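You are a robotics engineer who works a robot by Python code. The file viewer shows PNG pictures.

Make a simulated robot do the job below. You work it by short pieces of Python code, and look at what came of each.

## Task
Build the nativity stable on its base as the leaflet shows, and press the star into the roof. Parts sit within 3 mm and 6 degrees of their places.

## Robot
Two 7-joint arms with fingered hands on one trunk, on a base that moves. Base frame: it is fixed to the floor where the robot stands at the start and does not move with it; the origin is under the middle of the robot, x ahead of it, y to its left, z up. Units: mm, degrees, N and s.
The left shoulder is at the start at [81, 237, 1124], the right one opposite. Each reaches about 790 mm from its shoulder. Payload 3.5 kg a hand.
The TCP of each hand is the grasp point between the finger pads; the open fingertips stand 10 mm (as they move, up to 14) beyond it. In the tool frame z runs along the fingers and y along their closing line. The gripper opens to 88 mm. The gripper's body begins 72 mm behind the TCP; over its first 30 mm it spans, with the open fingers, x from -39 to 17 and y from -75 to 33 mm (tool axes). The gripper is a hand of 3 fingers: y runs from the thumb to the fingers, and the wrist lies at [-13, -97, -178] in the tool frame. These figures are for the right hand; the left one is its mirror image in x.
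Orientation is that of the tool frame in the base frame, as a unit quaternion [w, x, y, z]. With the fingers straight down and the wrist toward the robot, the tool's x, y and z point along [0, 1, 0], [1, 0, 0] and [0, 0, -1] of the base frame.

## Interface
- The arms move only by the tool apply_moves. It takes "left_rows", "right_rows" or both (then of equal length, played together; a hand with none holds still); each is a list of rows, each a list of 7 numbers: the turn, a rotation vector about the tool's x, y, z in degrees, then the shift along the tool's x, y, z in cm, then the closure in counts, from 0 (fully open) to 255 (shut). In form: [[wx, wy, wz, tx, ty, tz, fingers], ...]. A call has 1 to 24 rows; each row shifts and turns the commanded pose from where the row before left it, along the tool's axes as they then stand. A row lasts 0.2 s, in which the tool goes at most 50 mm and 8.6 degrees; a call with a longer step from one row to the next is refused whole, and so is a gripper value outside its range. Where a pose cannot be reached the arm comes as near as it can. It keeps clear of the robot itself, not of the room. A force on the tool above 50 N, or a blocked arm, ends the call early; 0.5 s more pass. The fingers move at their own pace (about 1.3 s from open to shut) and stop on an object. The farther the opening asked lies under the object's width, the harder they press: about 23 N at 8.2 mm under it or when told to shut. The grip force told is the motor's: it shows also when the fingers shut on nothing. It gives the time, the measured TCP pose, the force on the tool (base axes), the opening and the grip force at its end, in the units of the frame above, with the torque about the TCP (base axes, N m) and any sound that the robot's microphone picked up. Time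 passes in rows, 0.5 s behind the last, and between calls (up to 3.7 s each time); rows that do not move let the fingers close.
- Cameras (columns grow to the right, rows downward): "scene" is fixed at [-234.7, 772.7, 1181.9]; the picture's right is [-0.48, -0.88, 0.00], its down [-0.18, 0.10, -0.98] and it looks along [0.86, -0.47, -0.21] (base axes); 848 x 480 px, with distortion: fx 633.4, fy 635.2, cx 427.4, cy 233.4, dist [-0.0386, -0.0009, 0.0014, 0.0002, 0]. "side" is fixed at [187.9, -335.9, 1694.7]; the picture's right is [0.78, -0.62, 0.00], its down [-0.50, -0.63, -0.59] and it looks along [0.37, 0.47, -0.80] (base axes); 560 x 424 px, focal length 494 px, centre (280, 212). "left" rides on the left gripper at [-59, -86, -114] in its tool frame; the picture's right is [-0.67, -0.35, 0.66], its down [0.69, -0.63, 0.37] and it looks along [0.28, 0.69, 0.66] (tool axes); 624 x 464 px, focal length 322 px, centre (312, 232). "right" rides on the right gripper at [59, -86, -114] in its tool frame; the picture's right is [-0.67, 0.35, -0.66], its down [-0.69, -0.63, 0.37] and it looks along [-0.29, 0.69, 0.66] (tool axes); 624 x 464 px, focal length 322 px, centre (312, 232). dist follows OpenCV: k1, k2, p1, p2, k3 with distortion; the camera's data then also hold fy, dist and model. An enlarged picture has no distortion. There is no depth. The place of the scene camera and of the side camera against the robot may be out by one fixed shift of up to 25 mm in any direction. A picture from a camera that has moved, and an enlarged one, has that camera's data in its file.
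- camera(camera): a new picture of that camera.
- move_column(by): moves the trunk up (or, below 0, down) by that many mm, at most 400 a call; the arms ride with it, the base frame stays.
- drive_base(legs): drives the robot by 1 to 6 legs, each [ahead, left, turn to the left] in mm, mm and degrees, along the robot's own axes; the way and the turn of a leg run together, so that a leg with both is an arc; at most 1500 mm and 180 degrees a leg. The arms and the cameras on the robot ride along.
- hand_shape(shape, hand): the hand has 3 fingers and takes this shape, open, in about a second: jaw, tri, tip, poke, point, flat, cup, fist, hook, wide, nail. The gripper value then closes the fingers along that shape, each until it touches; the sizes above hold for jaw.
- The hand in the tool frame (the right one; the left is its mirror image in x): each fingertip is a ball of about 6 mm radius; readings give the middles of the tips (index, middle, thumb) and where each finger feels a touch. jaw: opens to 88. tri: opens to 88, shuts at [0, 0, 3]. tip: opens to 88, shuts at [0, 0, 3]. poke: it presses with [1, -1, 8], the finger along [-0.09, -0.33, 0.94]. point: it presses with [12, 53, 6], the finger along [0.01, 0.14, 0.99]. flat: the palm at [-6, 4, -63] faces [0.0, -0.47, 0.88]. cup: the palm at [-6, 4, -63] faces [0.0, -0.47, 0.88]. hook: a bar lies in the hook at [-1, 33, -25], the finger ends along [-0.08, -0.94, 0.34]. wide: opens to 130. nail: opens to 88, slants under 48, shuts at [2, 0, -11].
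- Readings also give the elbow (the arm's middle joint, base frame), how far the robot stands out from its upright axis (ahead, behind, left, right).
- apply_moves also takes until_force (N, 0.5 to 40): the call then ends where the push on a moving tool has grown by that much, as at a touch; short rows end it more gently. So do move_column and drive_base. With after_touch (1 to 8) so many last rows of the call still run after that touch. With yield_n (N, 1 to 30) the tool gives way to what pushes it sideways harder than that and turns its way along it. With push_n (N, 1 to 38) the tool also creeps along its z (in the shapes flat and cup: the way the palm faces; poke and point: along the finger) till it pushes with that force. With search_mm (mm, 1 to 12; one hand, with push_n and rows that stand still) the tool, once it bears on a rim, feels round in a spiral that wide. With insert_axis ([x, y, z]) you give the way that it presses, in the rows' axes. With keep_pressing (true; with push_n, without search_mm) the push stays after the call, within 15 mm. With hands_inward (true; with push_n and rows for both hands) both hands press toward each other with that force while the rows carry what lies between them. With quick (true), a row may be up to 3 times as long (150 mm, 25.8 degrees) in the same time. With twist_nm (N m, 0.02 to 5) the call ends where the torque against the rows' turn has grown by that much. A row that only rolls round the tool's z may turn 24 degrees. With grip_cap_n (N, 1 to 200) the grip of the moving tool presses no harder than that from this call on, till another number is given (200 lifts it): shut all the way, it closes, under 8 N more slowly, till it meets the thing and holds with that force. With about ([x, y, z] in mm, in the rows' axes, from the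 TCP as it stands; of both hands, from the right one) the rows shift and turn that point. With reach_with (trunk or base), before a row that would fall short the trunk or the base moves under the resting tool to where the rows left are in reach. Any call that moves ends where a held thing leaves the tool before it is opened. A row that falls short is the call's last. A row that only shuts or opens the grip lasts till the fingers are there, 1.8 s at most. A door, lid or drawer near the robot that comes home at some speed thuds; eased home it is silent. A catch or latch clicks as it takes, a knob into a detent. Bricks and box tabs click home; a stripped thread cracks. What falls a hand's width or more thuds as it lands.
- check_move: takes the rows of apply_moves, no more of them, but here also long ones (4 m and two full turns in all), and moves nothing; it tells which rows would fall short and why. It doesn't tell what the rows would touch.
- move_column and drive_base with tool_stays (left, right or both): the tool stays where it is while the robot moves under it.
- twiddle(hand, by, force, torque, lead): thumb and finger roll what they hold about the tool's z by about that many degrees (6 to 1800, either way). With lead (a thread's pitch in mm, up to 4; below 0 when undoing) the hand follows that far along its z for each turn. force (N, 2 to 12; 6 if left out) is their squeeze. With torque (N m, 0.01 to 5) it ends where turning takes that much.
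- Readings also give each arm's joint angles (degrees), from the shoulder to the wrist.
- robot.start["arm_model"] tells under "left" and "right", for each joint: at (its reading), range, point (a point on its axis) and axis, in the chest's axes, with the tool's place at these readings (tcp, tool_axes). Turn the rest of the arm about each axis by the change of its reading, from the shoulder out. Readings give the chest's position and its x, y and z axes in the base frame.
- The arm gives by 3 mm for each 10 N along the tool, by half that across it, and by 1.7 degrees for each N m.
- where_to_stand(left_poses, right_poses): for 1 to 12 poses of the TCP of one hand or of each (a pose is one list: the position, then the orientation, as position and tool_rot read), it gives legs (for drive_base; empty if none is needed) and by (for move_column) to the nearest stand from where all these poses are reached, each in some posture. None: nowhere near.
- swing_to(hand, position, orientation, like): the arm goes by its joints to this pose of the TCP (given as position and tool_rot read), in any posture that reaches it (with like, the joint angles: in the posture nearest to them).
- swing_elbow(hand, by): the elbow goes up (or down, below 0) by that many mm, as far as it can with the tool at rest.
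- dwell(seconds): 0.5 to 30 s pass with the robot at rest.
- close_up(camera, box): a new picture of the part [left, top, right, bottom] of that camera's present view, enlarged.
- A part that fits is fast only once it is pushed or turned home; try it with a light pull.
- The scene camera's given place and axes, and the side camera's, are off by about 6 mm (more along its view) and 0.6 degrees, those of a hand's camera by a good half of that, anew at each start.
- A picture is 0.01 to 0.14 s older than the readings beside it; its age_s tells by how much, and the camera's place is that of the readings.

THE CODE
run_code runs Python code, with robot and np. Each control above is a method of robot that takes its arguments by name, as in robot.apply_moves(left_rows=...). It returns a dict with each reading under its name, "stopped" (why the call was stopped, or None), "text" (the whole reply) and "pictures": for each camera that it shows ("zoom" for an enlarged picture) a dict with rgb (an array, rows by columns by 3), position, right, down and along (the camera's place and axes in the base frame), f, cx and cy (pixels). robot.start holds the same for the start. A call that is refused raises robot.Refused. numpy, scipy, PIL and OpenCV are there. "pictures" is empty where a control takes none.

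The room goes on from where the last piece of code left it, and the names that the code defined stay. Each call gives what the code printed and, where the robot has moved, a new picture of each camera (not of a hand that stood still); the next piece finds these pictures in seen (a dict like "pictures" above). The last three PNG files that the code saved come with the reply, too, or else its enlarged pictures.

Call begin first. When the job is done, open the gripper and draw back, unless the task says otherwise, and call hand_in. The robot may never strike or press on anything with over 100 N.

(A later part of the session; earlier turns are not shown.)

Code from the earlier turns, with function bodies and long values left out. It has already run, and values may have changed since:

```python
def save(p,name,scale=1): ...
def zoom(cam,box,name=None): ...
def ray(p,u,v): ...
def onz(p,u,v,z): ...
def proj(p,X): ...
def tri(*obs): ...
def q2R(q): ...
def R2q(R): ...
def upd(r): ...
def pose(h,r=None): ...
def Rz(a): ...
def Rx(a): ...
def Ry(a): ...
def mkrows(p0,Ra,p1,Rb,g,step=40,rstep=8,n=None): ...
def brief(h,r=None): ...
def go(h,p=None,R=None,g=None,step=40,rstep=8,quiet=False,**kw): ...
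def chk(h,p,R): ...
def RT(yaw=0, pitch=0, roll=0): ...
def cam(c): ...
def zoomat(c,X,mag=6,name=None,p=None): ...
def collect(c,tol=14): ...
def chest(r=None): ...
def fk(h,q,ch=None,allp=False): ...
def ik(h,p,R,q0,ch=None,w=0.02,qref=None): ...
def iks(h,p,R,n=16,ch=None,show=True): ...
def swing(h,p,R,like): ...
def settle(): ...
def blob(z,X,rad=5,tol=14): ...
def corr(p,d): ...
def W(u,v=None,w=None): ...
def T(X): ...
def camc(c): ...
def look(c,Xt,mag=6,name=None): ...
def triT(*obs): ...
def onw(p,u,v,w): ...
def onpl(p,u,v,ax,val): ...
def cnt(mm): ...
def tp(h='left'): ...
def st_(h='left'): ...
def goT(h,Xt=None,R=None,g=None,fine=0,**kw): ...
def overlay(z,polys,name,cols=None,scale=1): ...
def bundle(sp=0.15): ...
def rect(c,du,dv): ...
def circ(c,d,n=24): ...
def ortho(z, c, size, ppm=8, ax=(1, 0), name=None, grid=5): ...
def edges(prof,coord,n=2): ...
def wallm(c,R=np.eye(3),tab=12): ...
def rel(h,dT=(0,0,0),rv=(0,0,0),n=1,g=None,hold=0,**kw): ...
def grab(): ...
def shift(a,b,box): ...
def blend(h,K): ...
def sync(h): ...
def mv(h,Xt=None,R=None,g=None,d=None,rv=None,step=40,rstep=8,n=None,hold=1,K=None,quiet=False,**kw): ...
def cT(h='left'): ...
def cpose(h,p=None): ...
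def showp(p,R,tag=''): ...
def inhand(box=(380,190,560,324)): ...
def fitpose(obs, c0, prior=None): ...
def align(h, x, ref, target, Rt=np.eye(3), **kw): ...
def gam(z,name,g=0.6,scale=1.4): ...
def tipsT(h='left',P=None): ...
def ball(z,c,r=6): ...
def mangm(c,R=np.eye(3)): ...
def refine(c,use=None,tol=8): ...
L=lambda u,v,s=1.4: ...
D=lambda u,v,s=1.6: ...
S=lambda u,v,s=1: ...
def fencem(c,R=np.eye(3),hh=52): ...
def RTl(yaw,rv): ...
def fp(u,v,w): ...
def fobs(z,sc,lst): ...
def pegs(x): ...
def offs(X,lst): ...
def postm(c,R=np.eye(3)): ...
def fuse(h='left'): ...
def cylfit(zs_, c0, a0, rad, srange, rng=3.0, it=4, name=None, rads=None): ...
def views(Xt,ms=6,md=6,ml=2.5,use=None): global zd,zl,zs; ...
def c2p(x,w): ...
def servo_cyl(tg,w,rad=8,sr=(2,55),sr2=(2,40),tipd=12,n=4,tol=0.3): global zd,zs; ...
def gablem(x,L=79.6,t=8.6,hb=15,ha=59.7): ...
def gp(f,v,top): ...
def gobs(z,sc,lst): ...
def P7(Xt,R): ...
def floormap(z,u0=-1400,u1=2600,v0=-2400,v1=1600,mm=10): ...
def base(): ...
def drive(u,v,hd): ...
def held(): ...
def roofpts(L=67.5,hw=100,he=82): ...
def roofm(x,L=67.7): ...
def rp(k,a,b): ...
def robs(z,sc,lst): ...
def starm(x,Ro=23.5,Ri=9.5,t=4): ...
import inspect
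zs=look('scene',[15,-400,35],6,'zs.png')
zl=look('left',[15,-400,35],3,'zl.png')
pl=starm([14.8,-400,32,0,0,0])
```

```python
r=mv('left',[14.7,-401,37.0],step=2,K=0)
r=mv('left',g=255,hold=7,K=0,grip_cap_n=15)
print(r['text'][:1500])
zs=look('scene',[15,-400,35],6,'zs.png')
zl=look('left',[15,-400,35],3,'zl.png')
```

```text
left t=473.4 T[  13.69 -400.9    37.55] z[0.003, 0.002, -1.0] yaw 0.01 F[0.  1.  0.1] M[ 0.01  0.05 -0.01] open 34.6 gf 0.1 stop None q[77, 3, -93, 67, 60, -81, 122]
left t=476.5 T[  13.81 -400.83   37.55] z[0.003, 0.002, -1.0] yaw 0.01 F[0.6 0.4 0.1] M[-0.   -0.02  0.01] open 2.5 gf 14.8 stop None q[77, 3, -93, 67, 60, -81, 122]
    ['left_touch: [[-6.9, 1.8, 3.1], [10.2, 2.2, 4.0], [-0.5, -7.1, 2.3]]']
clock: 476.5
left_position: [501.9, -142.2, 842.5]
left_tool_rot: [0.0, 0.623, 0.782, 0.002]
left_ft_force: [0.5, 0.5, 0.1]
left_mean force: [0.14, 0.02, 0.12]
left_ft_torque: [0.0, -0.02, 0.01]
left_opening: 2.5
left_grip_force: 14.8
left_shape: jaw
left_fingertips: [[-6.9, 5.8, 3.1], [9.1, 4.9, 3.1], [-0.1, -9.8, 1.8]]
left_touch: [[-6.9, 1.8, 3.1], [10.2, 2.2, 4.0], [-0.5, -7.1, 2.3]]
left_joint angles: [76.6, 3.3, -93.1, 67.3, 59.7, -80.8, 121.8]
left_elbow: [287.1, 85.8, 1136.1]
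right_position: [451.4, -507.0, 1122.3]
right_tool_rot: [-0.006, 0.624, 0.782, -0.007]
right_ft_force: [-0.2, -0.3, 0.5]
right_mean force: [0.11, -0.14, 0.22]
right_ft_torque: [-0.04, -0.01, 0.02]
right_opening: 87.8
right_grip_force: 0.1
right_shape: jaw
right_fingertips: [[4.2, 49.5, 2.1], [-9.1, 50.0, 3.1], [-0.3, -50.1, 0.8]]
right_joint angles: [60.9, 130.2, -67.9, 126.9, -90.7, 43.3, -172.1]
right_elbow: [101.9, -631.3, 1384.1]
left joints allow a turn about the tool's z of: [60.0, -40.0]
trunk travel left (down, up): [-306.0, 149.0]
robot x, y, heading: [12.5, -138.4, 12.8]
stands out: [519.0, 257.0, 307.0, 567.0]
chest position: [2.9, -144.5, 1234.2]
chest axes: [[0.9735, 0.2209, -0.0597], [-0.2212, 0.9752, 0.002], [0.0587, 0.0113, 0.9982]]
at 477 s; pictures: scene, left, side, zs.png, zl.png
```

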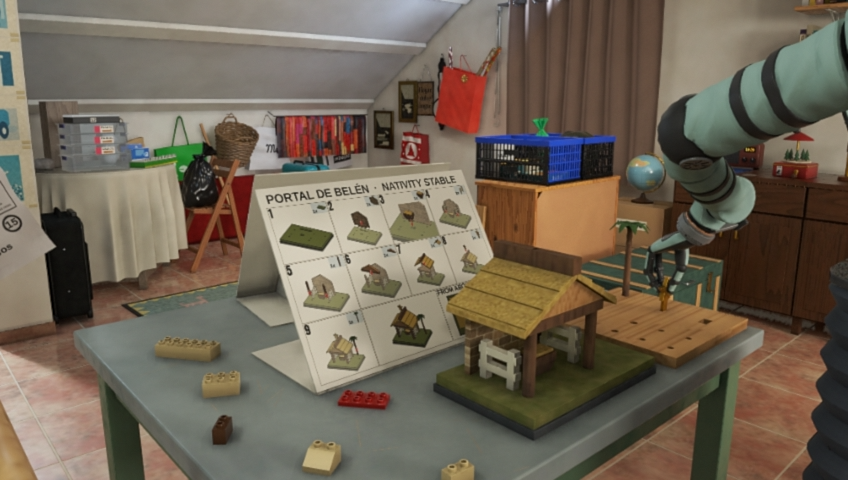

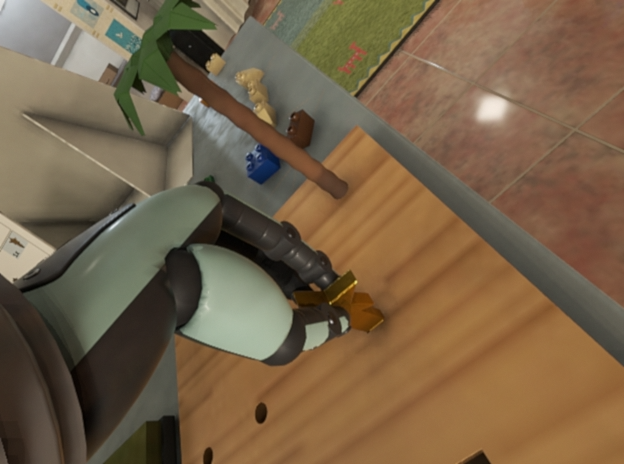

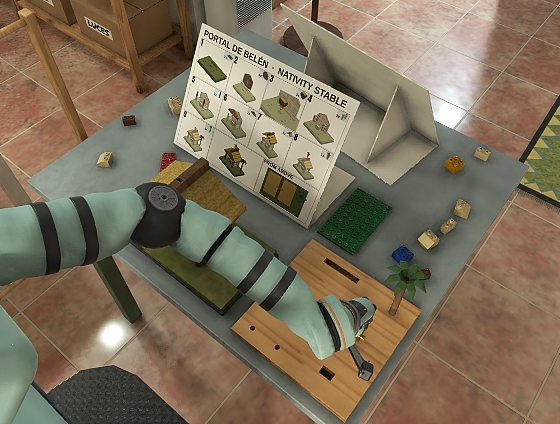

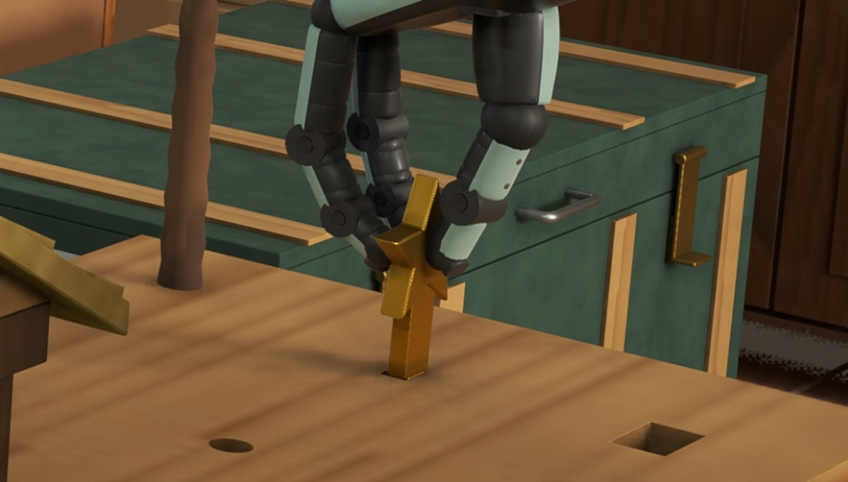

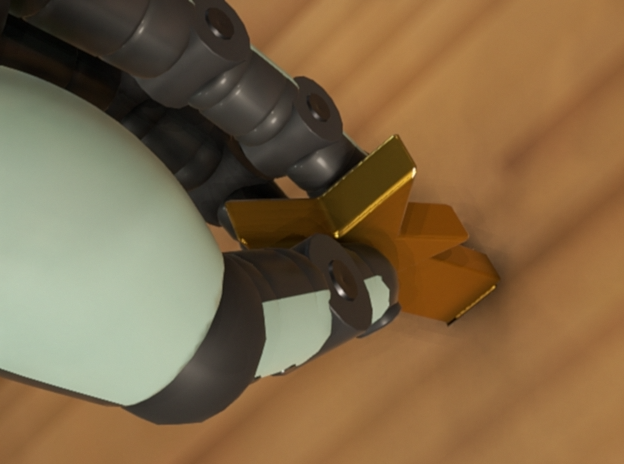

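```python
r=mv('left',[15.9,-401,38.0],step=1,K=0)
r=mv('left',[15.9,-401,62],step=2,K=0,until_force=8)
zs=look('scene',[15,-400,40],6,'zs.png')
zl=look('left',[15,-400,50],3,'zl.png')
```

```text
left t=477.4 T[  15.74 -400.45   38.35] z[0.003, 0.002, -1.0] yaw 0.01 F[-1.  -0.8  0.4] M[ 0.03 -0.03  0.01] open 2.5 gf 14.8 stop None q[77, 3, -93, 67, 60, -81, 121]
    ['left_touch: [[-6.9, 0.8, 2.8], [8.6, 1.9, 3.1], [-1.0, -6.8, 1.9]]']
left t=480.5 T[  15.99 -400.71   61.55] z[0.003, 0.002, -1.0] yaw 0.01 F[ 0.1  0.1 -0.8] M[ 0.05 -0.    0.  ] open 2.6 gf 15.1 stop None q[80, 6, -92, 72, 64, -84, 123]
    ['left_touch: [[-7.9, 1.0, 3.1], [9.2, 0.6, 2.8], [-2.2, -7.2, 1.4]]']
at 481 s; pictures: scene, left, side, zs.png, zl.png
```

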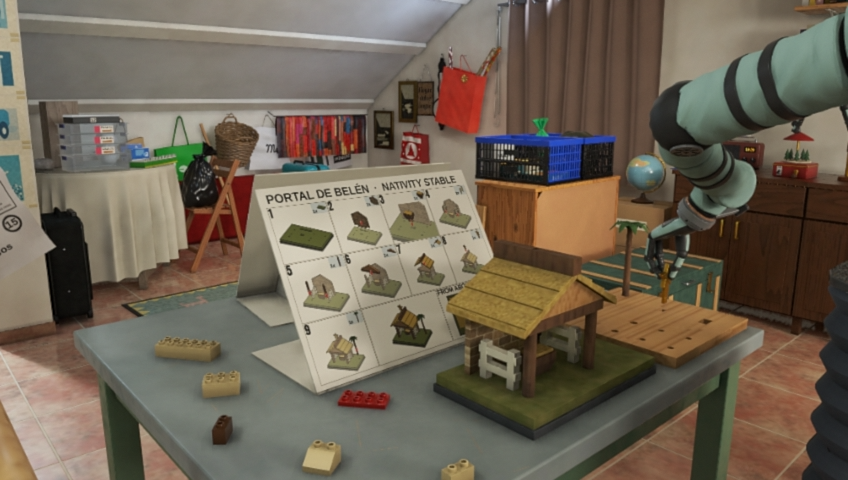

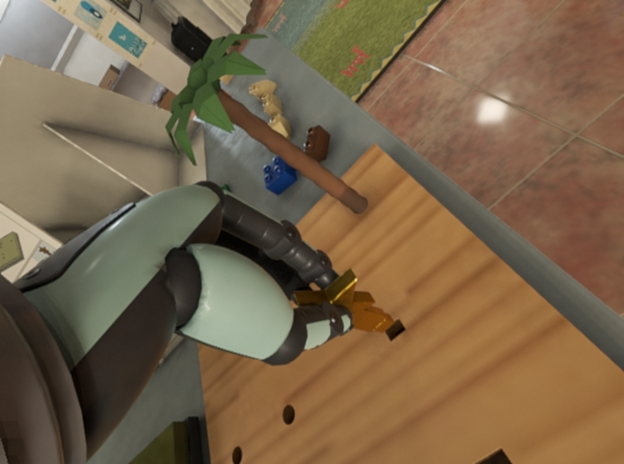

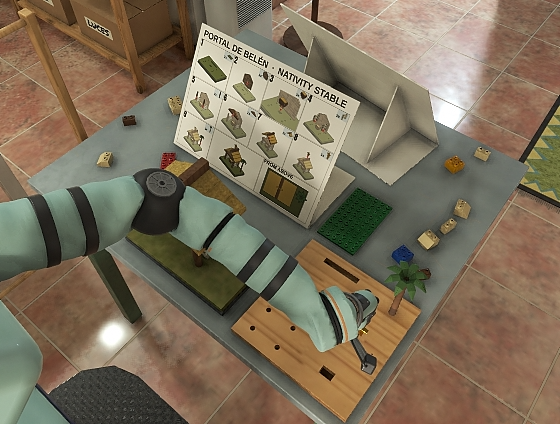

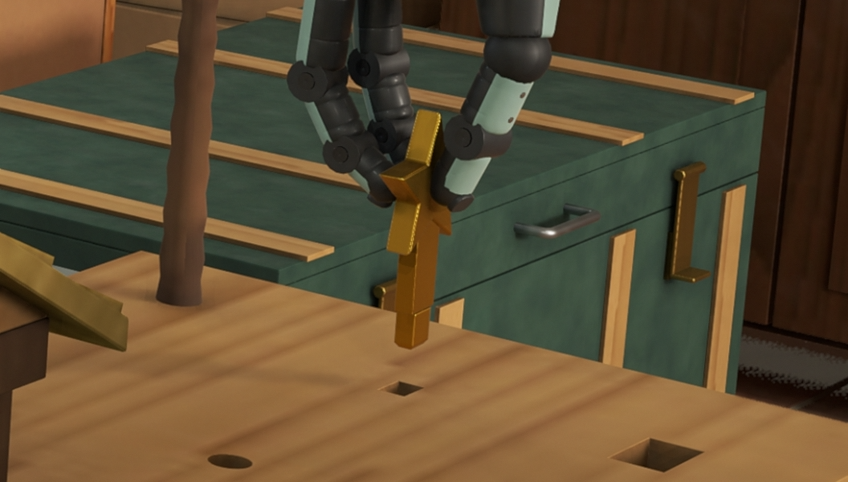

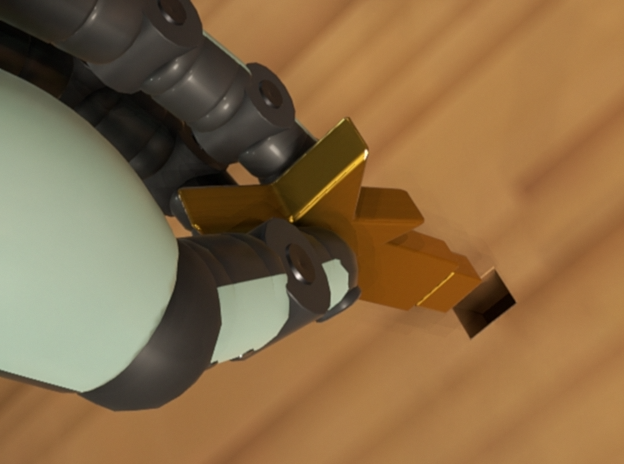

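```python
r=mv('left',[5,-401,160],step=20)
r=mv('left',[0,-380,275],step=25)
r=mv('left',[1.5,-1,275],step=30)
r=mv('left',[1.5,-1,243],step=8,until_force=4)
fuse('left')
zs=look('scene',[0,0,205],6,'zs.png')
zd=look('side',[0,0,195],6,'zd.png')
zl=look('left',[0,0,195],3,'zl.png')
```

```text
left t=481.9 T[   4.82 -401.54  159.45] z[0.002, 0.001, -1.0] yaw 0.01 F[-0.4  0.3  0.5] M[ 0.01  0.03 -0.03] open 2.9 gf 14.8 stop None q[89, 12, -86, 85, 77, -96, 128]
    ['left_touch: [[-5.0, 2.7, 2.6], [7.8, -1.6, 2.9], [-1.8, -5.9, 2.3]]']
left t=483.6 T[  -1.11 -382.64  274.05] z[0.003, 0.002, -1.0] yaw 0.01 F[ 0.4 -0.1 -0.2] M[ 0.02  0.01 -0.03] open 2.7 gf 15.2 stop None q[100, 21, -79, 94, 93, -105, 129]
    ['left_touch: [[-5.4, 3.0, 2.4], [8.0, 0.4, 2.6], [-1.4, -5.4, 1.6]]']
left t=486.9 T[  2.34   2.   275.75] z[0.002, 0.001, -1.0] yaw 0.01 F[-0.4  0.6 -0.1] M[0.02 0.02 0.  ] open 1.4 gf 15.2 stop None q[74, 90, -69, 124, 84, -72, 82]
    ['left_touch: [[-2.7, 2.1, 2.4], [10.0, 1.2, 3.8], [0.5, -6.0, 1.6]]']
left t=488.6 T[  1.59  -0.81 241.95] z[0.002, 0.001, -1.0] yaw 0.01 F[ 0.5 -0.1 -0.8] M[ 0.03 -0.01  0.01] open 1.4 gf 14.7 stop None q[70, 88, -70, 124, 78, -70, 85]
    ['left_touch: [[-2.9, 1.3, 3.5], [10.3, 1.3, 2.5], [1.5, -6.6, 2.2]]']
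at 489 s; pictures: scene, left, side, zs.png, zd.png, zl.png
```

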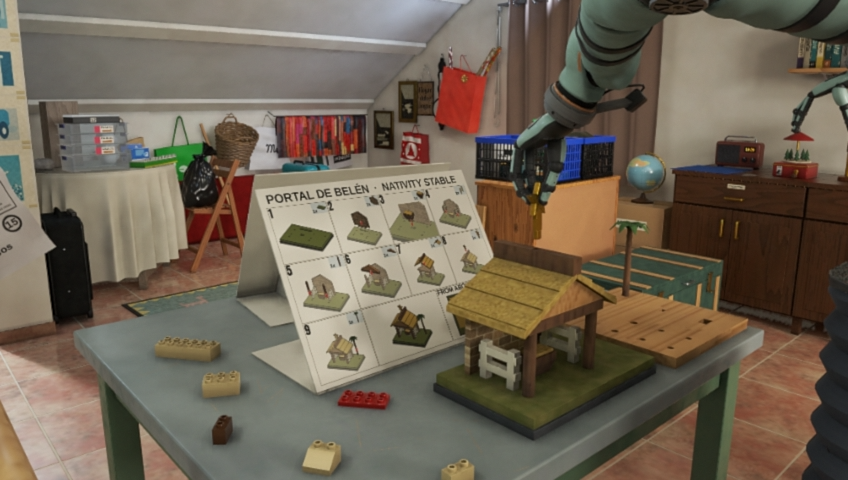

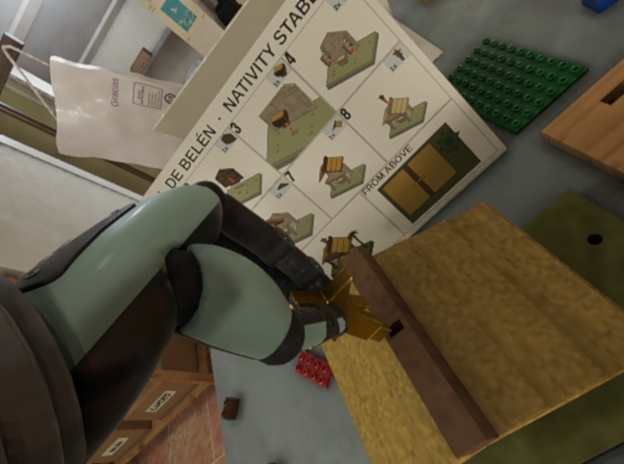

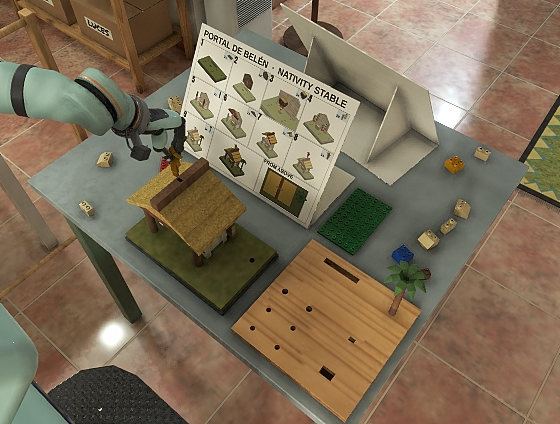

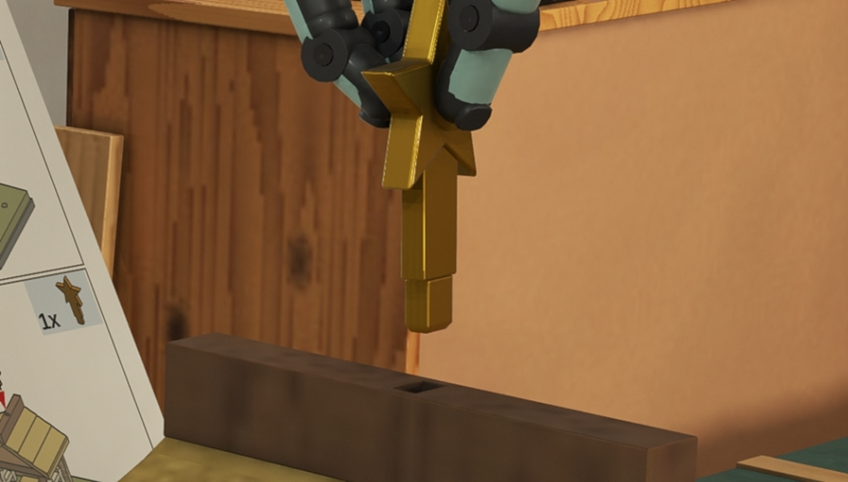

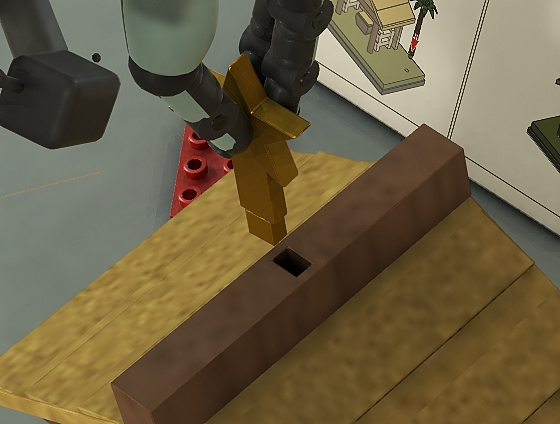

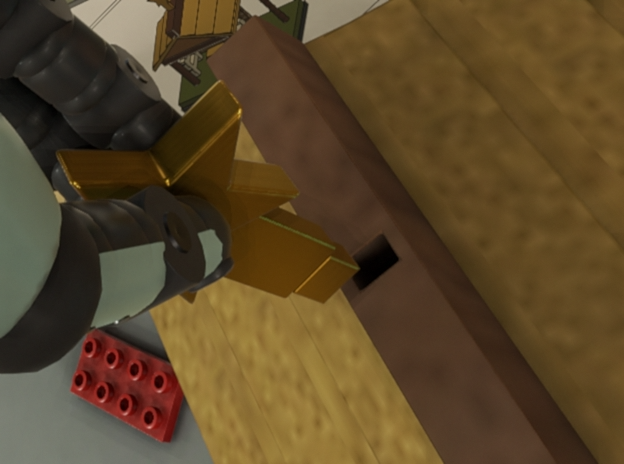

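```python
zs=look('scene',[0,0,215],6,None)
zd=look('side',[0,0,205],6,None)
zl=look('left',[0,0,210],4,None)
from PIL import Image
def crop(z,box,s,name,g=1.0):
    a=z['rgb'].astype(float)/255
    a=(a**g*255).astype(np.uint8)
    im=Image.fromarray(a).crop(box); im=im.resize((int(im.width*s),int(im.height*s)),Image.BICUBIC); im.save(name)
crop(zs,(330,0,530,470),2,'c1.png',0.7)
crop(zd,(180,50,380,320),3,'c2.png',0.6)
crop(zl,(0,0,624,464),1.4,'c3.png',0.7)
```

```text
at 489 s; pictures: c1.png, c2.png, c3.png
```

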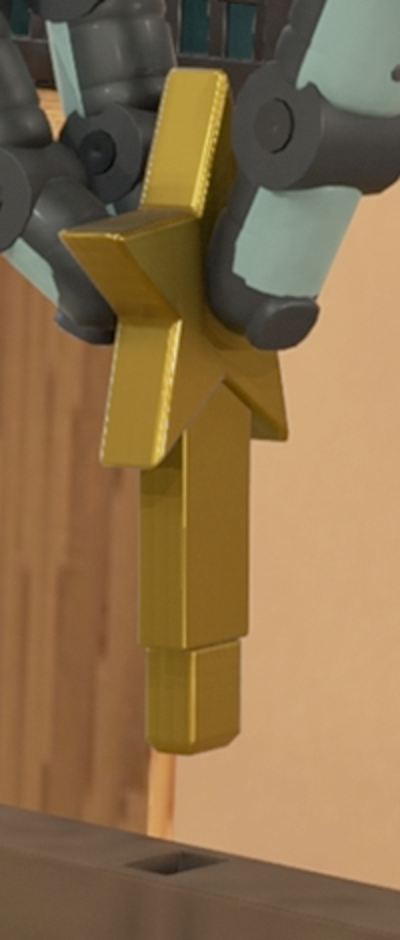

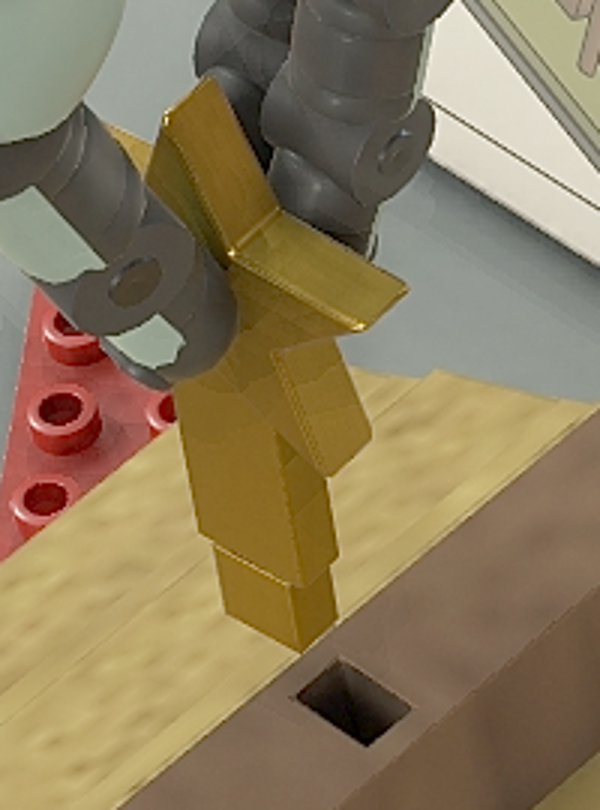

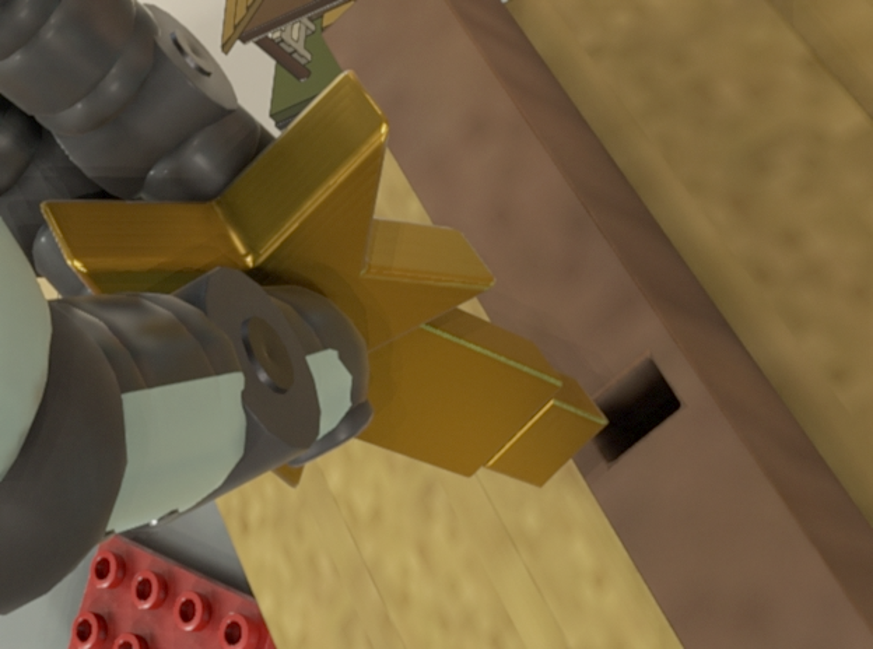

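```python
from scipy.optimize import least_squares
from scipy.spatial.transform import Rotation as Rot
def projT(z,X):
    Xw=W(np.array(X,float)); d=Xw-np.array(z['position'])
    a=d@np.array(z['along'])
    return np.array([z['cx']+z['f']*(d@np.array(z['right']))/a, z['cy']+z['f']*(d@np.array(z['down']))/a])
print(projT(zs,[-0.3,-0.1,171.5]), (330+178/2,863/2), projT(zd,[-0.3,-0.1,171.5]),(180+353/3,50+702/3), projT(zl,[-0.3,-0.1,171.5])*1.4)
def smodel(name,q):
    Ro,t,sw,sl,tu,tv,tl=q
    k,su,sv=name
    if k=='top': return [su*t,0,Ro]
    if k=='arm': return [su*t,sv*Ro*np.cos(np.radians(18)),Ro*np.sin(np.radians(18))]
    if k=='leg': return [su*t,sv*Ro*np.sin(np.radians(36)),-Ro*np.cos(np.radians(36))]
    if k=='stem': return [su*t,sv*sw,-sl]
    if k=='ten': return [su*tu,sv*tv,-sl-tl]
cs=lambda u,v:(330+u/2,v/2); cd=lambda u,v:(180+u/3,50+v/3)
obs=[(zs,('top',1,0),cs(168,69)),(zs,('top',-1,0),cs(228,71)),(zs,('arm',1,1),cs(60,233)),(zs,('arm',-1,1),cs(122,238)),(zs,('leg',1,1),cs(101,464)),(zs,('leg',-1,1),cs(155,468)),(zs,('leg',-1,-1),cs(288,441)),
(zs,('stem',1,1),cs(139,645)),(zs,('stem',-1,1),cs(185,649)),(zs,('stem',-1,-1),cs(248,637)),(zs,('ten',1,1),cs(147,738)),(zs,('ten',-1,1),cs(192,742)),(zs,('ten',-1,-1),cs(240,730)),
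(zd,('top',-1,0),cd(165,115)),(zd,('top',1,0),cd(211,76)),(zd,('arm',-1,-1),cd(360,330)),(zd,('arm',1,-1),cd(409,289)),(zd,('stem',-1,1),cd(199,533)),(zd,('stem',-1,-1),cd(301,588)),(zd,('stem',1,-1),cd(339,555)),(zd,('ten',-1,1),cd(225,613)),(zd,('ten',-1,-1),cd(302,652)),(zd,('ten',1,-1),cd(338,622))]
def res(x,obs):
    Rm=Rot.from_rotvec(np.radians(x[3:6])).as_matrix()
    return np.concatenate([projT(z,x[:3]+Rm@np.array(smodel(n,x[6:])))-np.array(p) for z,n,p in obs])
s=least_squares(res,[0,0,237,0,0,0,22.5,3.5,6,40,3.3,5,11],args=(obs,))
print(np.round(s.x,2), np.round(s.fun,1))
xs=s.x[:6].copy(); SQ=s.x[6:].copy()
Rm=Rot.from_rotvec(np.radians(xs[3:6])).as_matrix()
print('tenon end',xs[:3]+Rm@np.array([0,0,-SQ[3]-SQ[6]]))
for p in [(296,697),(366,745),(411,708),(340,658)]:
    print(onw(zd,*cd(*p),171.5) if False else '')
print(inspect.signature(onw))
```

```text
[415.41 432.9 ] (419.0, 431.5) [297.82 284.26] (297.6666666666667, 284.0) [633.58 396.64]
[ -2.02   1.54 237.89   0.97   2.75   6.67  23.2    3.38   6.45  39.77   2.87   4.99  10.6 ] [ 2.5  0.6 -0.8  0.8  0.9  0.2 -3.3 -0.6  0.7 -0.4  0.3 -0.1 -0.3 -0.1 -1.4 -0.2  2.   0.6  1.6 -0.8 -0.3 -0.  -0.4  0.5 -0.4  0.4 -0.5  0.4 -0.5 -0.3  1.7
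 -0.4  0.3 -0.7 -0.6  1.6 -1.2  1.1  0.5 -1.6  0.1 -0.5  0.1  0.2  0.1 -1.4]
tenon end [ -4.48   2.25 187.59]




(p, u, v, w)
at 489 s; pictures: none, as the robot has not moved
```

```python
print(triT((zs,*cs(178,863)),(zd,*cd(353.3,702))))
for p in [(296,697),(366,745),(411,708),(340,658)]:
    print(np.round(onw(zd,*cd(*p),171.5),2))
for p in [(127,866),(172,875),(230,860),(183,851)]:
    print('s',np.round(onw(zs,*cs(*p),171.5),2))
ref=np.array([0,0,-SQ[3]-SQ[6]])
r=align('left',xs,ref,np.array([-0.6,-0.1,179.0]),step=3,hold=2,K=0)
zs=look('scene',[0,0,205],6,None)
zd=look('side',[0,0,200],6,None)
zl=look('left',[0,0,200],4,None)
crop(zs,(330,0,530,470),2,'c1.png',0.7)
crop(zd,(180,50,380,320),3,'c2.png',0.6)
crop(zl,(0,0,624,464),1.4,'c3.png',0.7)
```

```text
(array([ -0.68,  -0.5 , 171.98]), [0.2, 0.2])
[ -3.45   5.16 171.5 ]
[ -3.45  -5.13 171.5 ]
[  2.97  -5.18 171.5 ]
[  3.12   5.41 171.5 ]
s [  2.85   3.78 171.5 ]
s [ -3.24   3.43 171.5 ]
s [ -2.86  -7.34 171.5 ]
s [  3.43  -6.87 171.5 ]
left t=489.6 T[  0.88  -1.67 236.25] z[0.051, -0.02, -0.998] yaw -6.55 F[ 0.4  0.3 -0.5] M[ 0.    0.   -0.01] open 1.3 gf 15.4 stop None q[66, 89, -69, 125, 72, -60, 77]
    ['left_touch: [[-3.5, 2.5, 2.8], [9.5, 0.7, 3.0], [2.4, -6.5, 1.5]]']
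at 490 s; pictures: scene, left, side, c1.png, c2.png, c3.png
```

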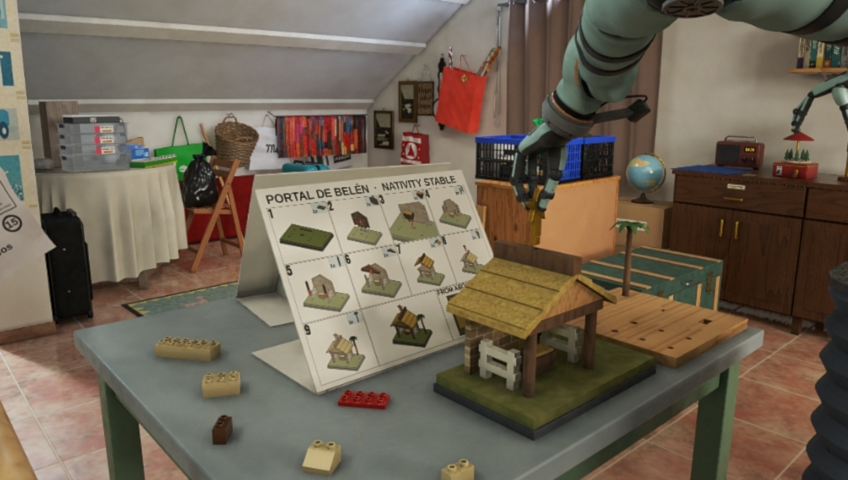

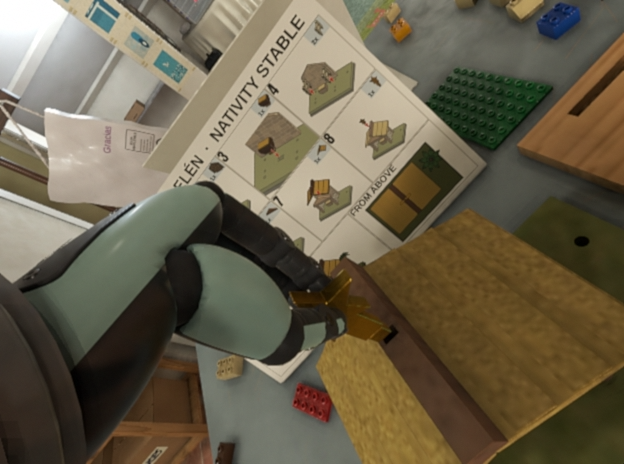

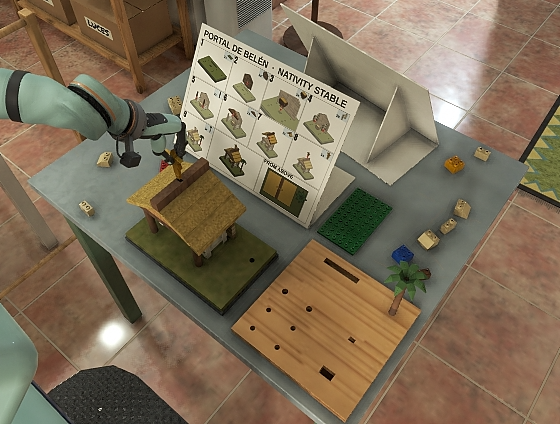

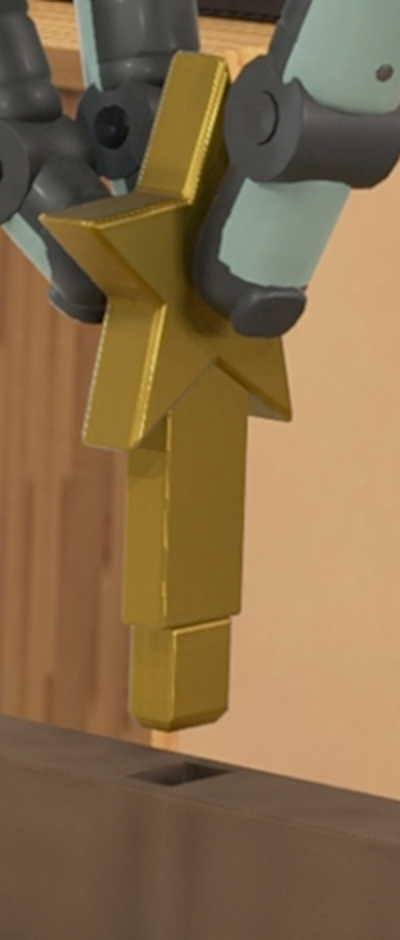

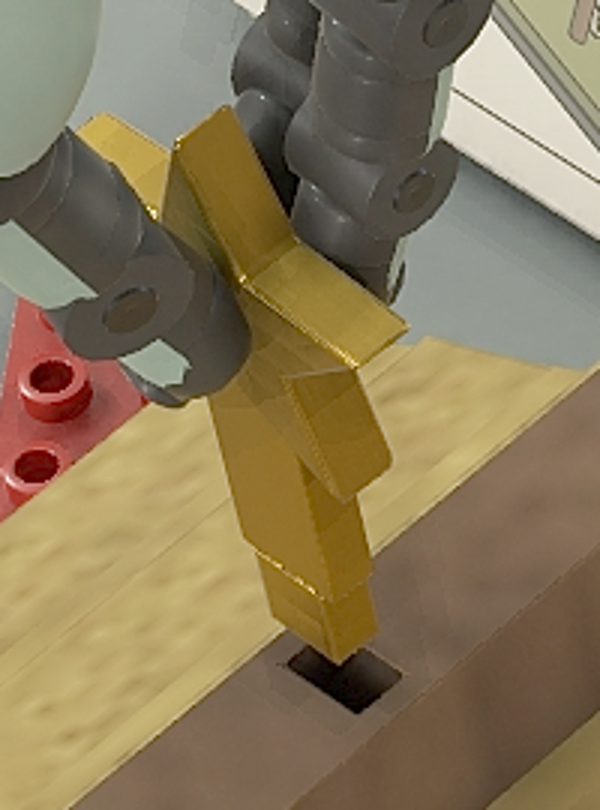

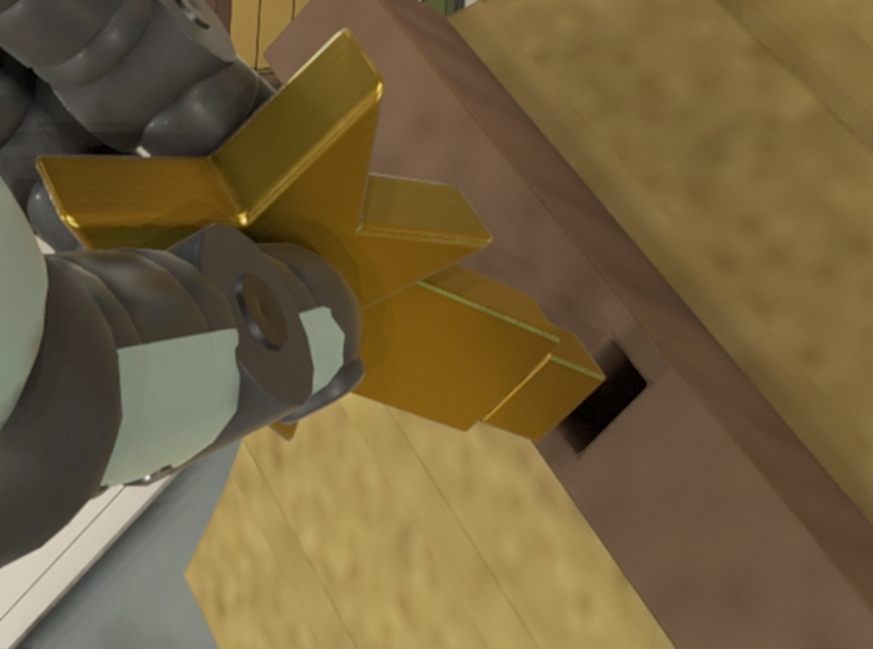

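```python
obs=[(zs,('top',1,0),cs(176,52)),(zs,('top',-1,0),cs(225,55)),(zs,('arm',1,1),cs(39,214)),(zs,('arm',-1,1),cs(94,222)),(zs,('leg',1,1),cs(83,445)),(zs,('leg',-1,1),cs(131,451)),(zs,('leg',-1,-1),cs(292,421)),
(zs,('stem',1,1),cs(122,622)),(zs,('stem',-1,1),cs(165,627)),(zs,('stem',-1,-1),cs(240,614)),(zs,('ten',1,1),cs(129,713)),(zs,('ten',-1,1),cs(171,719)),(zs,('ten',-1,-1),cs(228,708)),
(zd,('top',-1,0),cd(176,141)),(zd,('top',1,0),cd(226,103)),(zd,('arm',-1,-1),cd(356,367)),(zd,('arm',1,-1),cd(409,328)),(zd,('stem',-1,1),cd(243,538)),(zd,('stem',-1,-1),cd(331,602)),(zd,('stem',1,-1),cd(373,571)),(zd,('ten',-1,1),cd(273,614)),(zd,('ten',-1,-1),cd(340,664)),(zd,('ten',1,-1),cd(378,634))]
s=least_squares(res,np.r_[0,0,230,0,0,0,SQ],args=(obs,))
print(np.round(s.x,2), np.round(s.fun,1))
xs=s.x[:6].copy(); SQ2=s.x[6:].copy()
Rm=Rot.from_rotvec(np.radians(xs[3:6])).as_matrix()
print('tenon end',xs[:3]+Rm@np.array([0,0,-SQ2[3]-SQ2[6]]))
print(triT((zs,*cs(181,773)),(zd,*cd(345,670))))
```

```text
[ -0.62   0.45 229.8   -0.12   0.23  -1.24  23.31   3.29   6.47  39.83   2.82   5.03  10.67] [ 1.4 -0.6  0.3  0.9  1.   0.9 -3.2  0.5  0.8 -1.4 -0.1 -0.2 -0.4  0.1 -0.4 -1.   1.1  1.1  1.3 -0.2  0.4 -0.3 -1.   1.  -0.2  0.  -0.5  0.1 -0.2  0.1  1.5
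 -0.5  0.5 -0.4 -0.7  1.3 -1.   0.7  0.9 -1.5 -0.5  0.1 -0.4 -0.5  0.4 -1.1]
tenon end [ -0.82   0.35 179.29]
(array([ -0.6 ,  -0.54, 172.01]), [0.1, 0.1])
at 490 s; pictures: none, as the robot has not moved
```

```python
xs_=xs.copy(); xs_[5]=-0.9
r=align('left',xs_,ref,np.array([-0.55,-0.3,175.5]),step=1.5,hold=2,K=0)
c=cT('left'); print(c)
r=mv('left',c+[0,0,-15],step=1,K=0,until_force=4)
print(cT('left'), r['text'][:300])
zs=look('scene',[0,0,200],6,None)
zd=look('side',[0,0,195],6,None)
zl=look('left',[0,0,195],4,None)
crop(zs,(330,0,530,470),2,'c1.png',0.7)
crop(zd,(180,50,380,320),3,'c2.png',0.6)
crop(zl,(0,0,624,464),1.4,'c3.png',0.7)
```

```text
left t=490.7 T[  2.83  -3.45 229.85] z[0.05, -0.018, -0.999] yaw -5.50 F[-0.  -0.6  0.8] M[-0.01  0.01  0.  ] open 1.3 gf 15.5 stop None q[66, 89, -69, 125, 71, -61, 79]
    ['left_touch: [[-3.1, 2.2, 2.9], [10.8, 1.6, 2.8], [1.8, -6.2, 2.0]]']
[  2.03  -2.41 229.87]
left t=494.1 T[  0.29  -2.46 216.05] z[0.053, -0.019, -0.998] yaw -5.50 F[ 0.6 -0.4  2.1] M[ 0.02 -0.06  0.02] open 1.3 gf 14.8 stop None q[64, 88, -70, 125, 68, -60, 80]
    ['left_touch: [[-3.8, 2.7, 3.4], [9.8, 1.0, 3.5], [2.1, -5.5, 1.9]]', 'heard: snap']
[  2.03  -2.41 214.87] clock: 494.1
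left_position: [399.8, 243.1, 1021.0]
left_tool_rot: [0.023, 0.66, 0.751, 0.016]
left_ft_force: [0.7, -0.3, 2.1]
left_ft_torque: [0.03, -0.05, 0.02]
left_opening: 1.3
left_grip_force: 14.8
left_shape: jaw
left_fingertips: [[-2.2, 4.0, 2.6], [10.8, 5.0, 3.1], [1.7, -9.9, 2.0]]
left_touch
at 494 s; pictures: scene, left, side, c1.png, c2.png, c3.png
```

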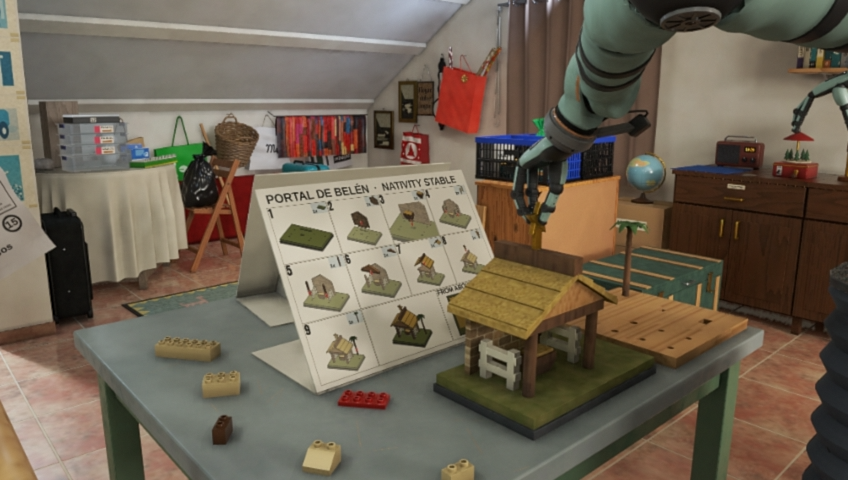

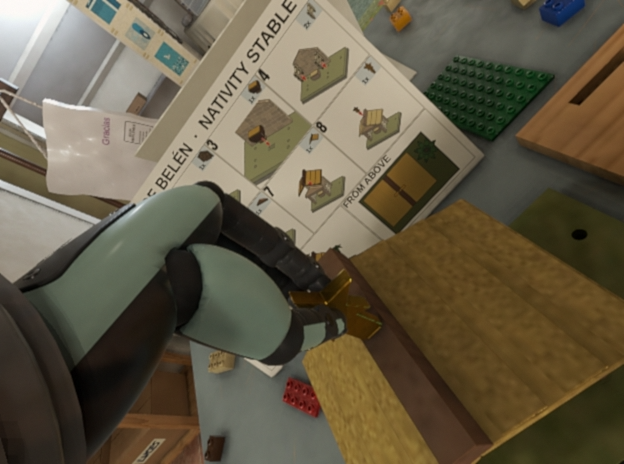

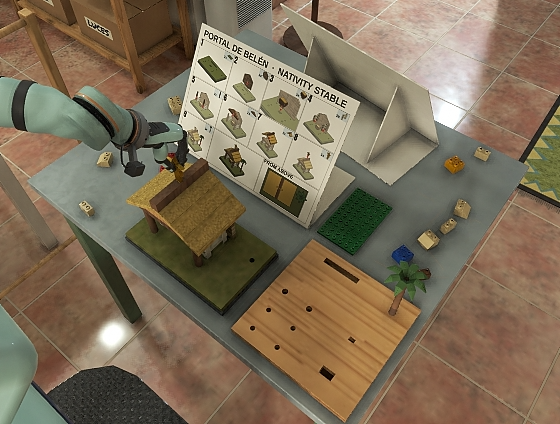

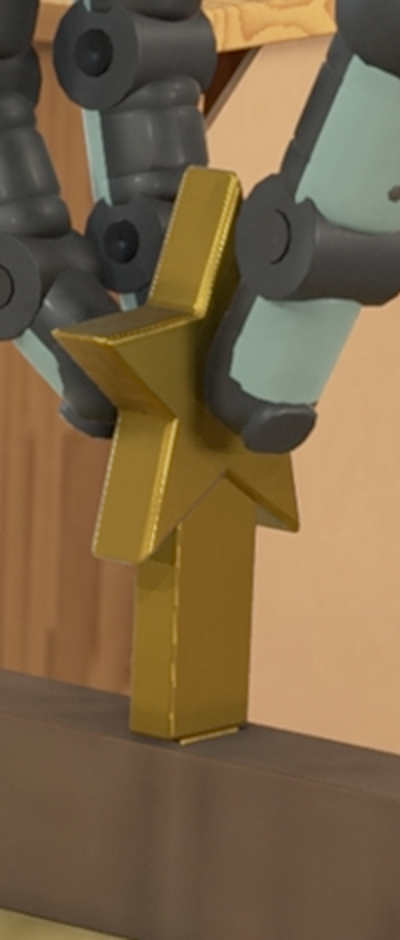

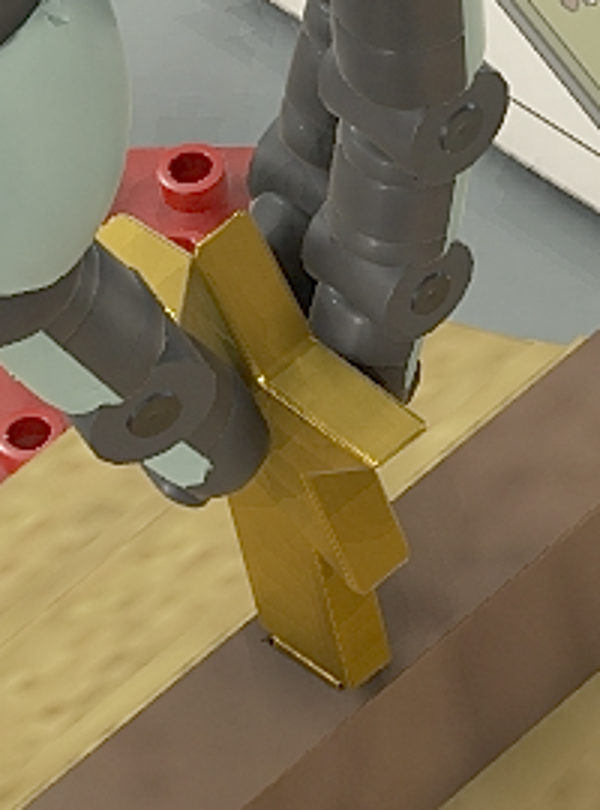

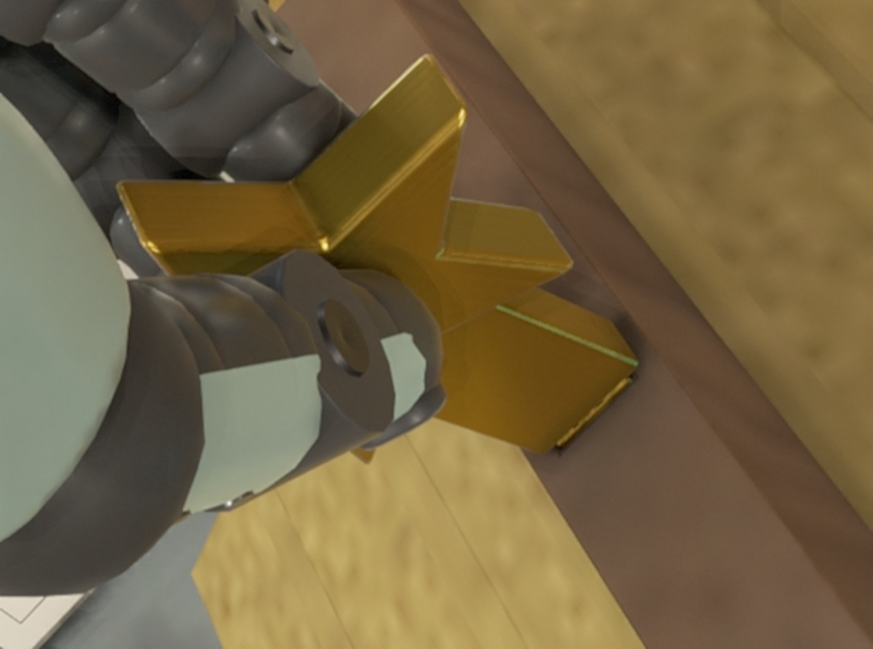

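```python
c=cT('left')
r=mv('left',c+[0,0,-4],step=0.5,K=0,until_force=9)
print(cT('left'), [l for l in r['text'].split('\n') if 'heard' in l or 'force' in l])
r=robot.dwell(seconds=1); upd(r); print(r['left_mean force'] if 'left_mean force' in r else r.keys())
zs=look('scene',[0,0,200],6,None)
zd=look('side',[0,0,195],6,None)
zl=look('left',[0,0,195],4,None)
crop(zs,(330,0,530,470),2,'c1.png',0.7)
crop(zd,(180,50,380,320),3,'c2.png',0.6)
crop(zl,(0,0,624,464),1.4,'c3.png',0.7)
```

```text
left t=496.1 T[  0.99  -2.52 215.55] z[0.053, -0.016, -0.998] yaw -5.50 F[ 1.4  2.6 10.1] M[0.04 0.04 0.03] open 1.7 gf 14.9 stop None q[64, 87, -70, 124, 68, -60, 80]
    ['left_touch: [[-3.0, 1.6, 3.5], [9.1, 0.5, 3.1], [1.9, -5.6, 1.9]]']
[  0.99  -2.52 215.55] ['left_ft_force: [0.8, 2.9, 10.1]', 'left_grip_force: 14.9', 'right_ft_force: [-0.1, 0.1, 0.7]', 'right_grip_force: 0.1']
[0.13, 1.86, 10.12]
at 497 s; pictures: scene, side, c1.png, c2.png, c3.png
```

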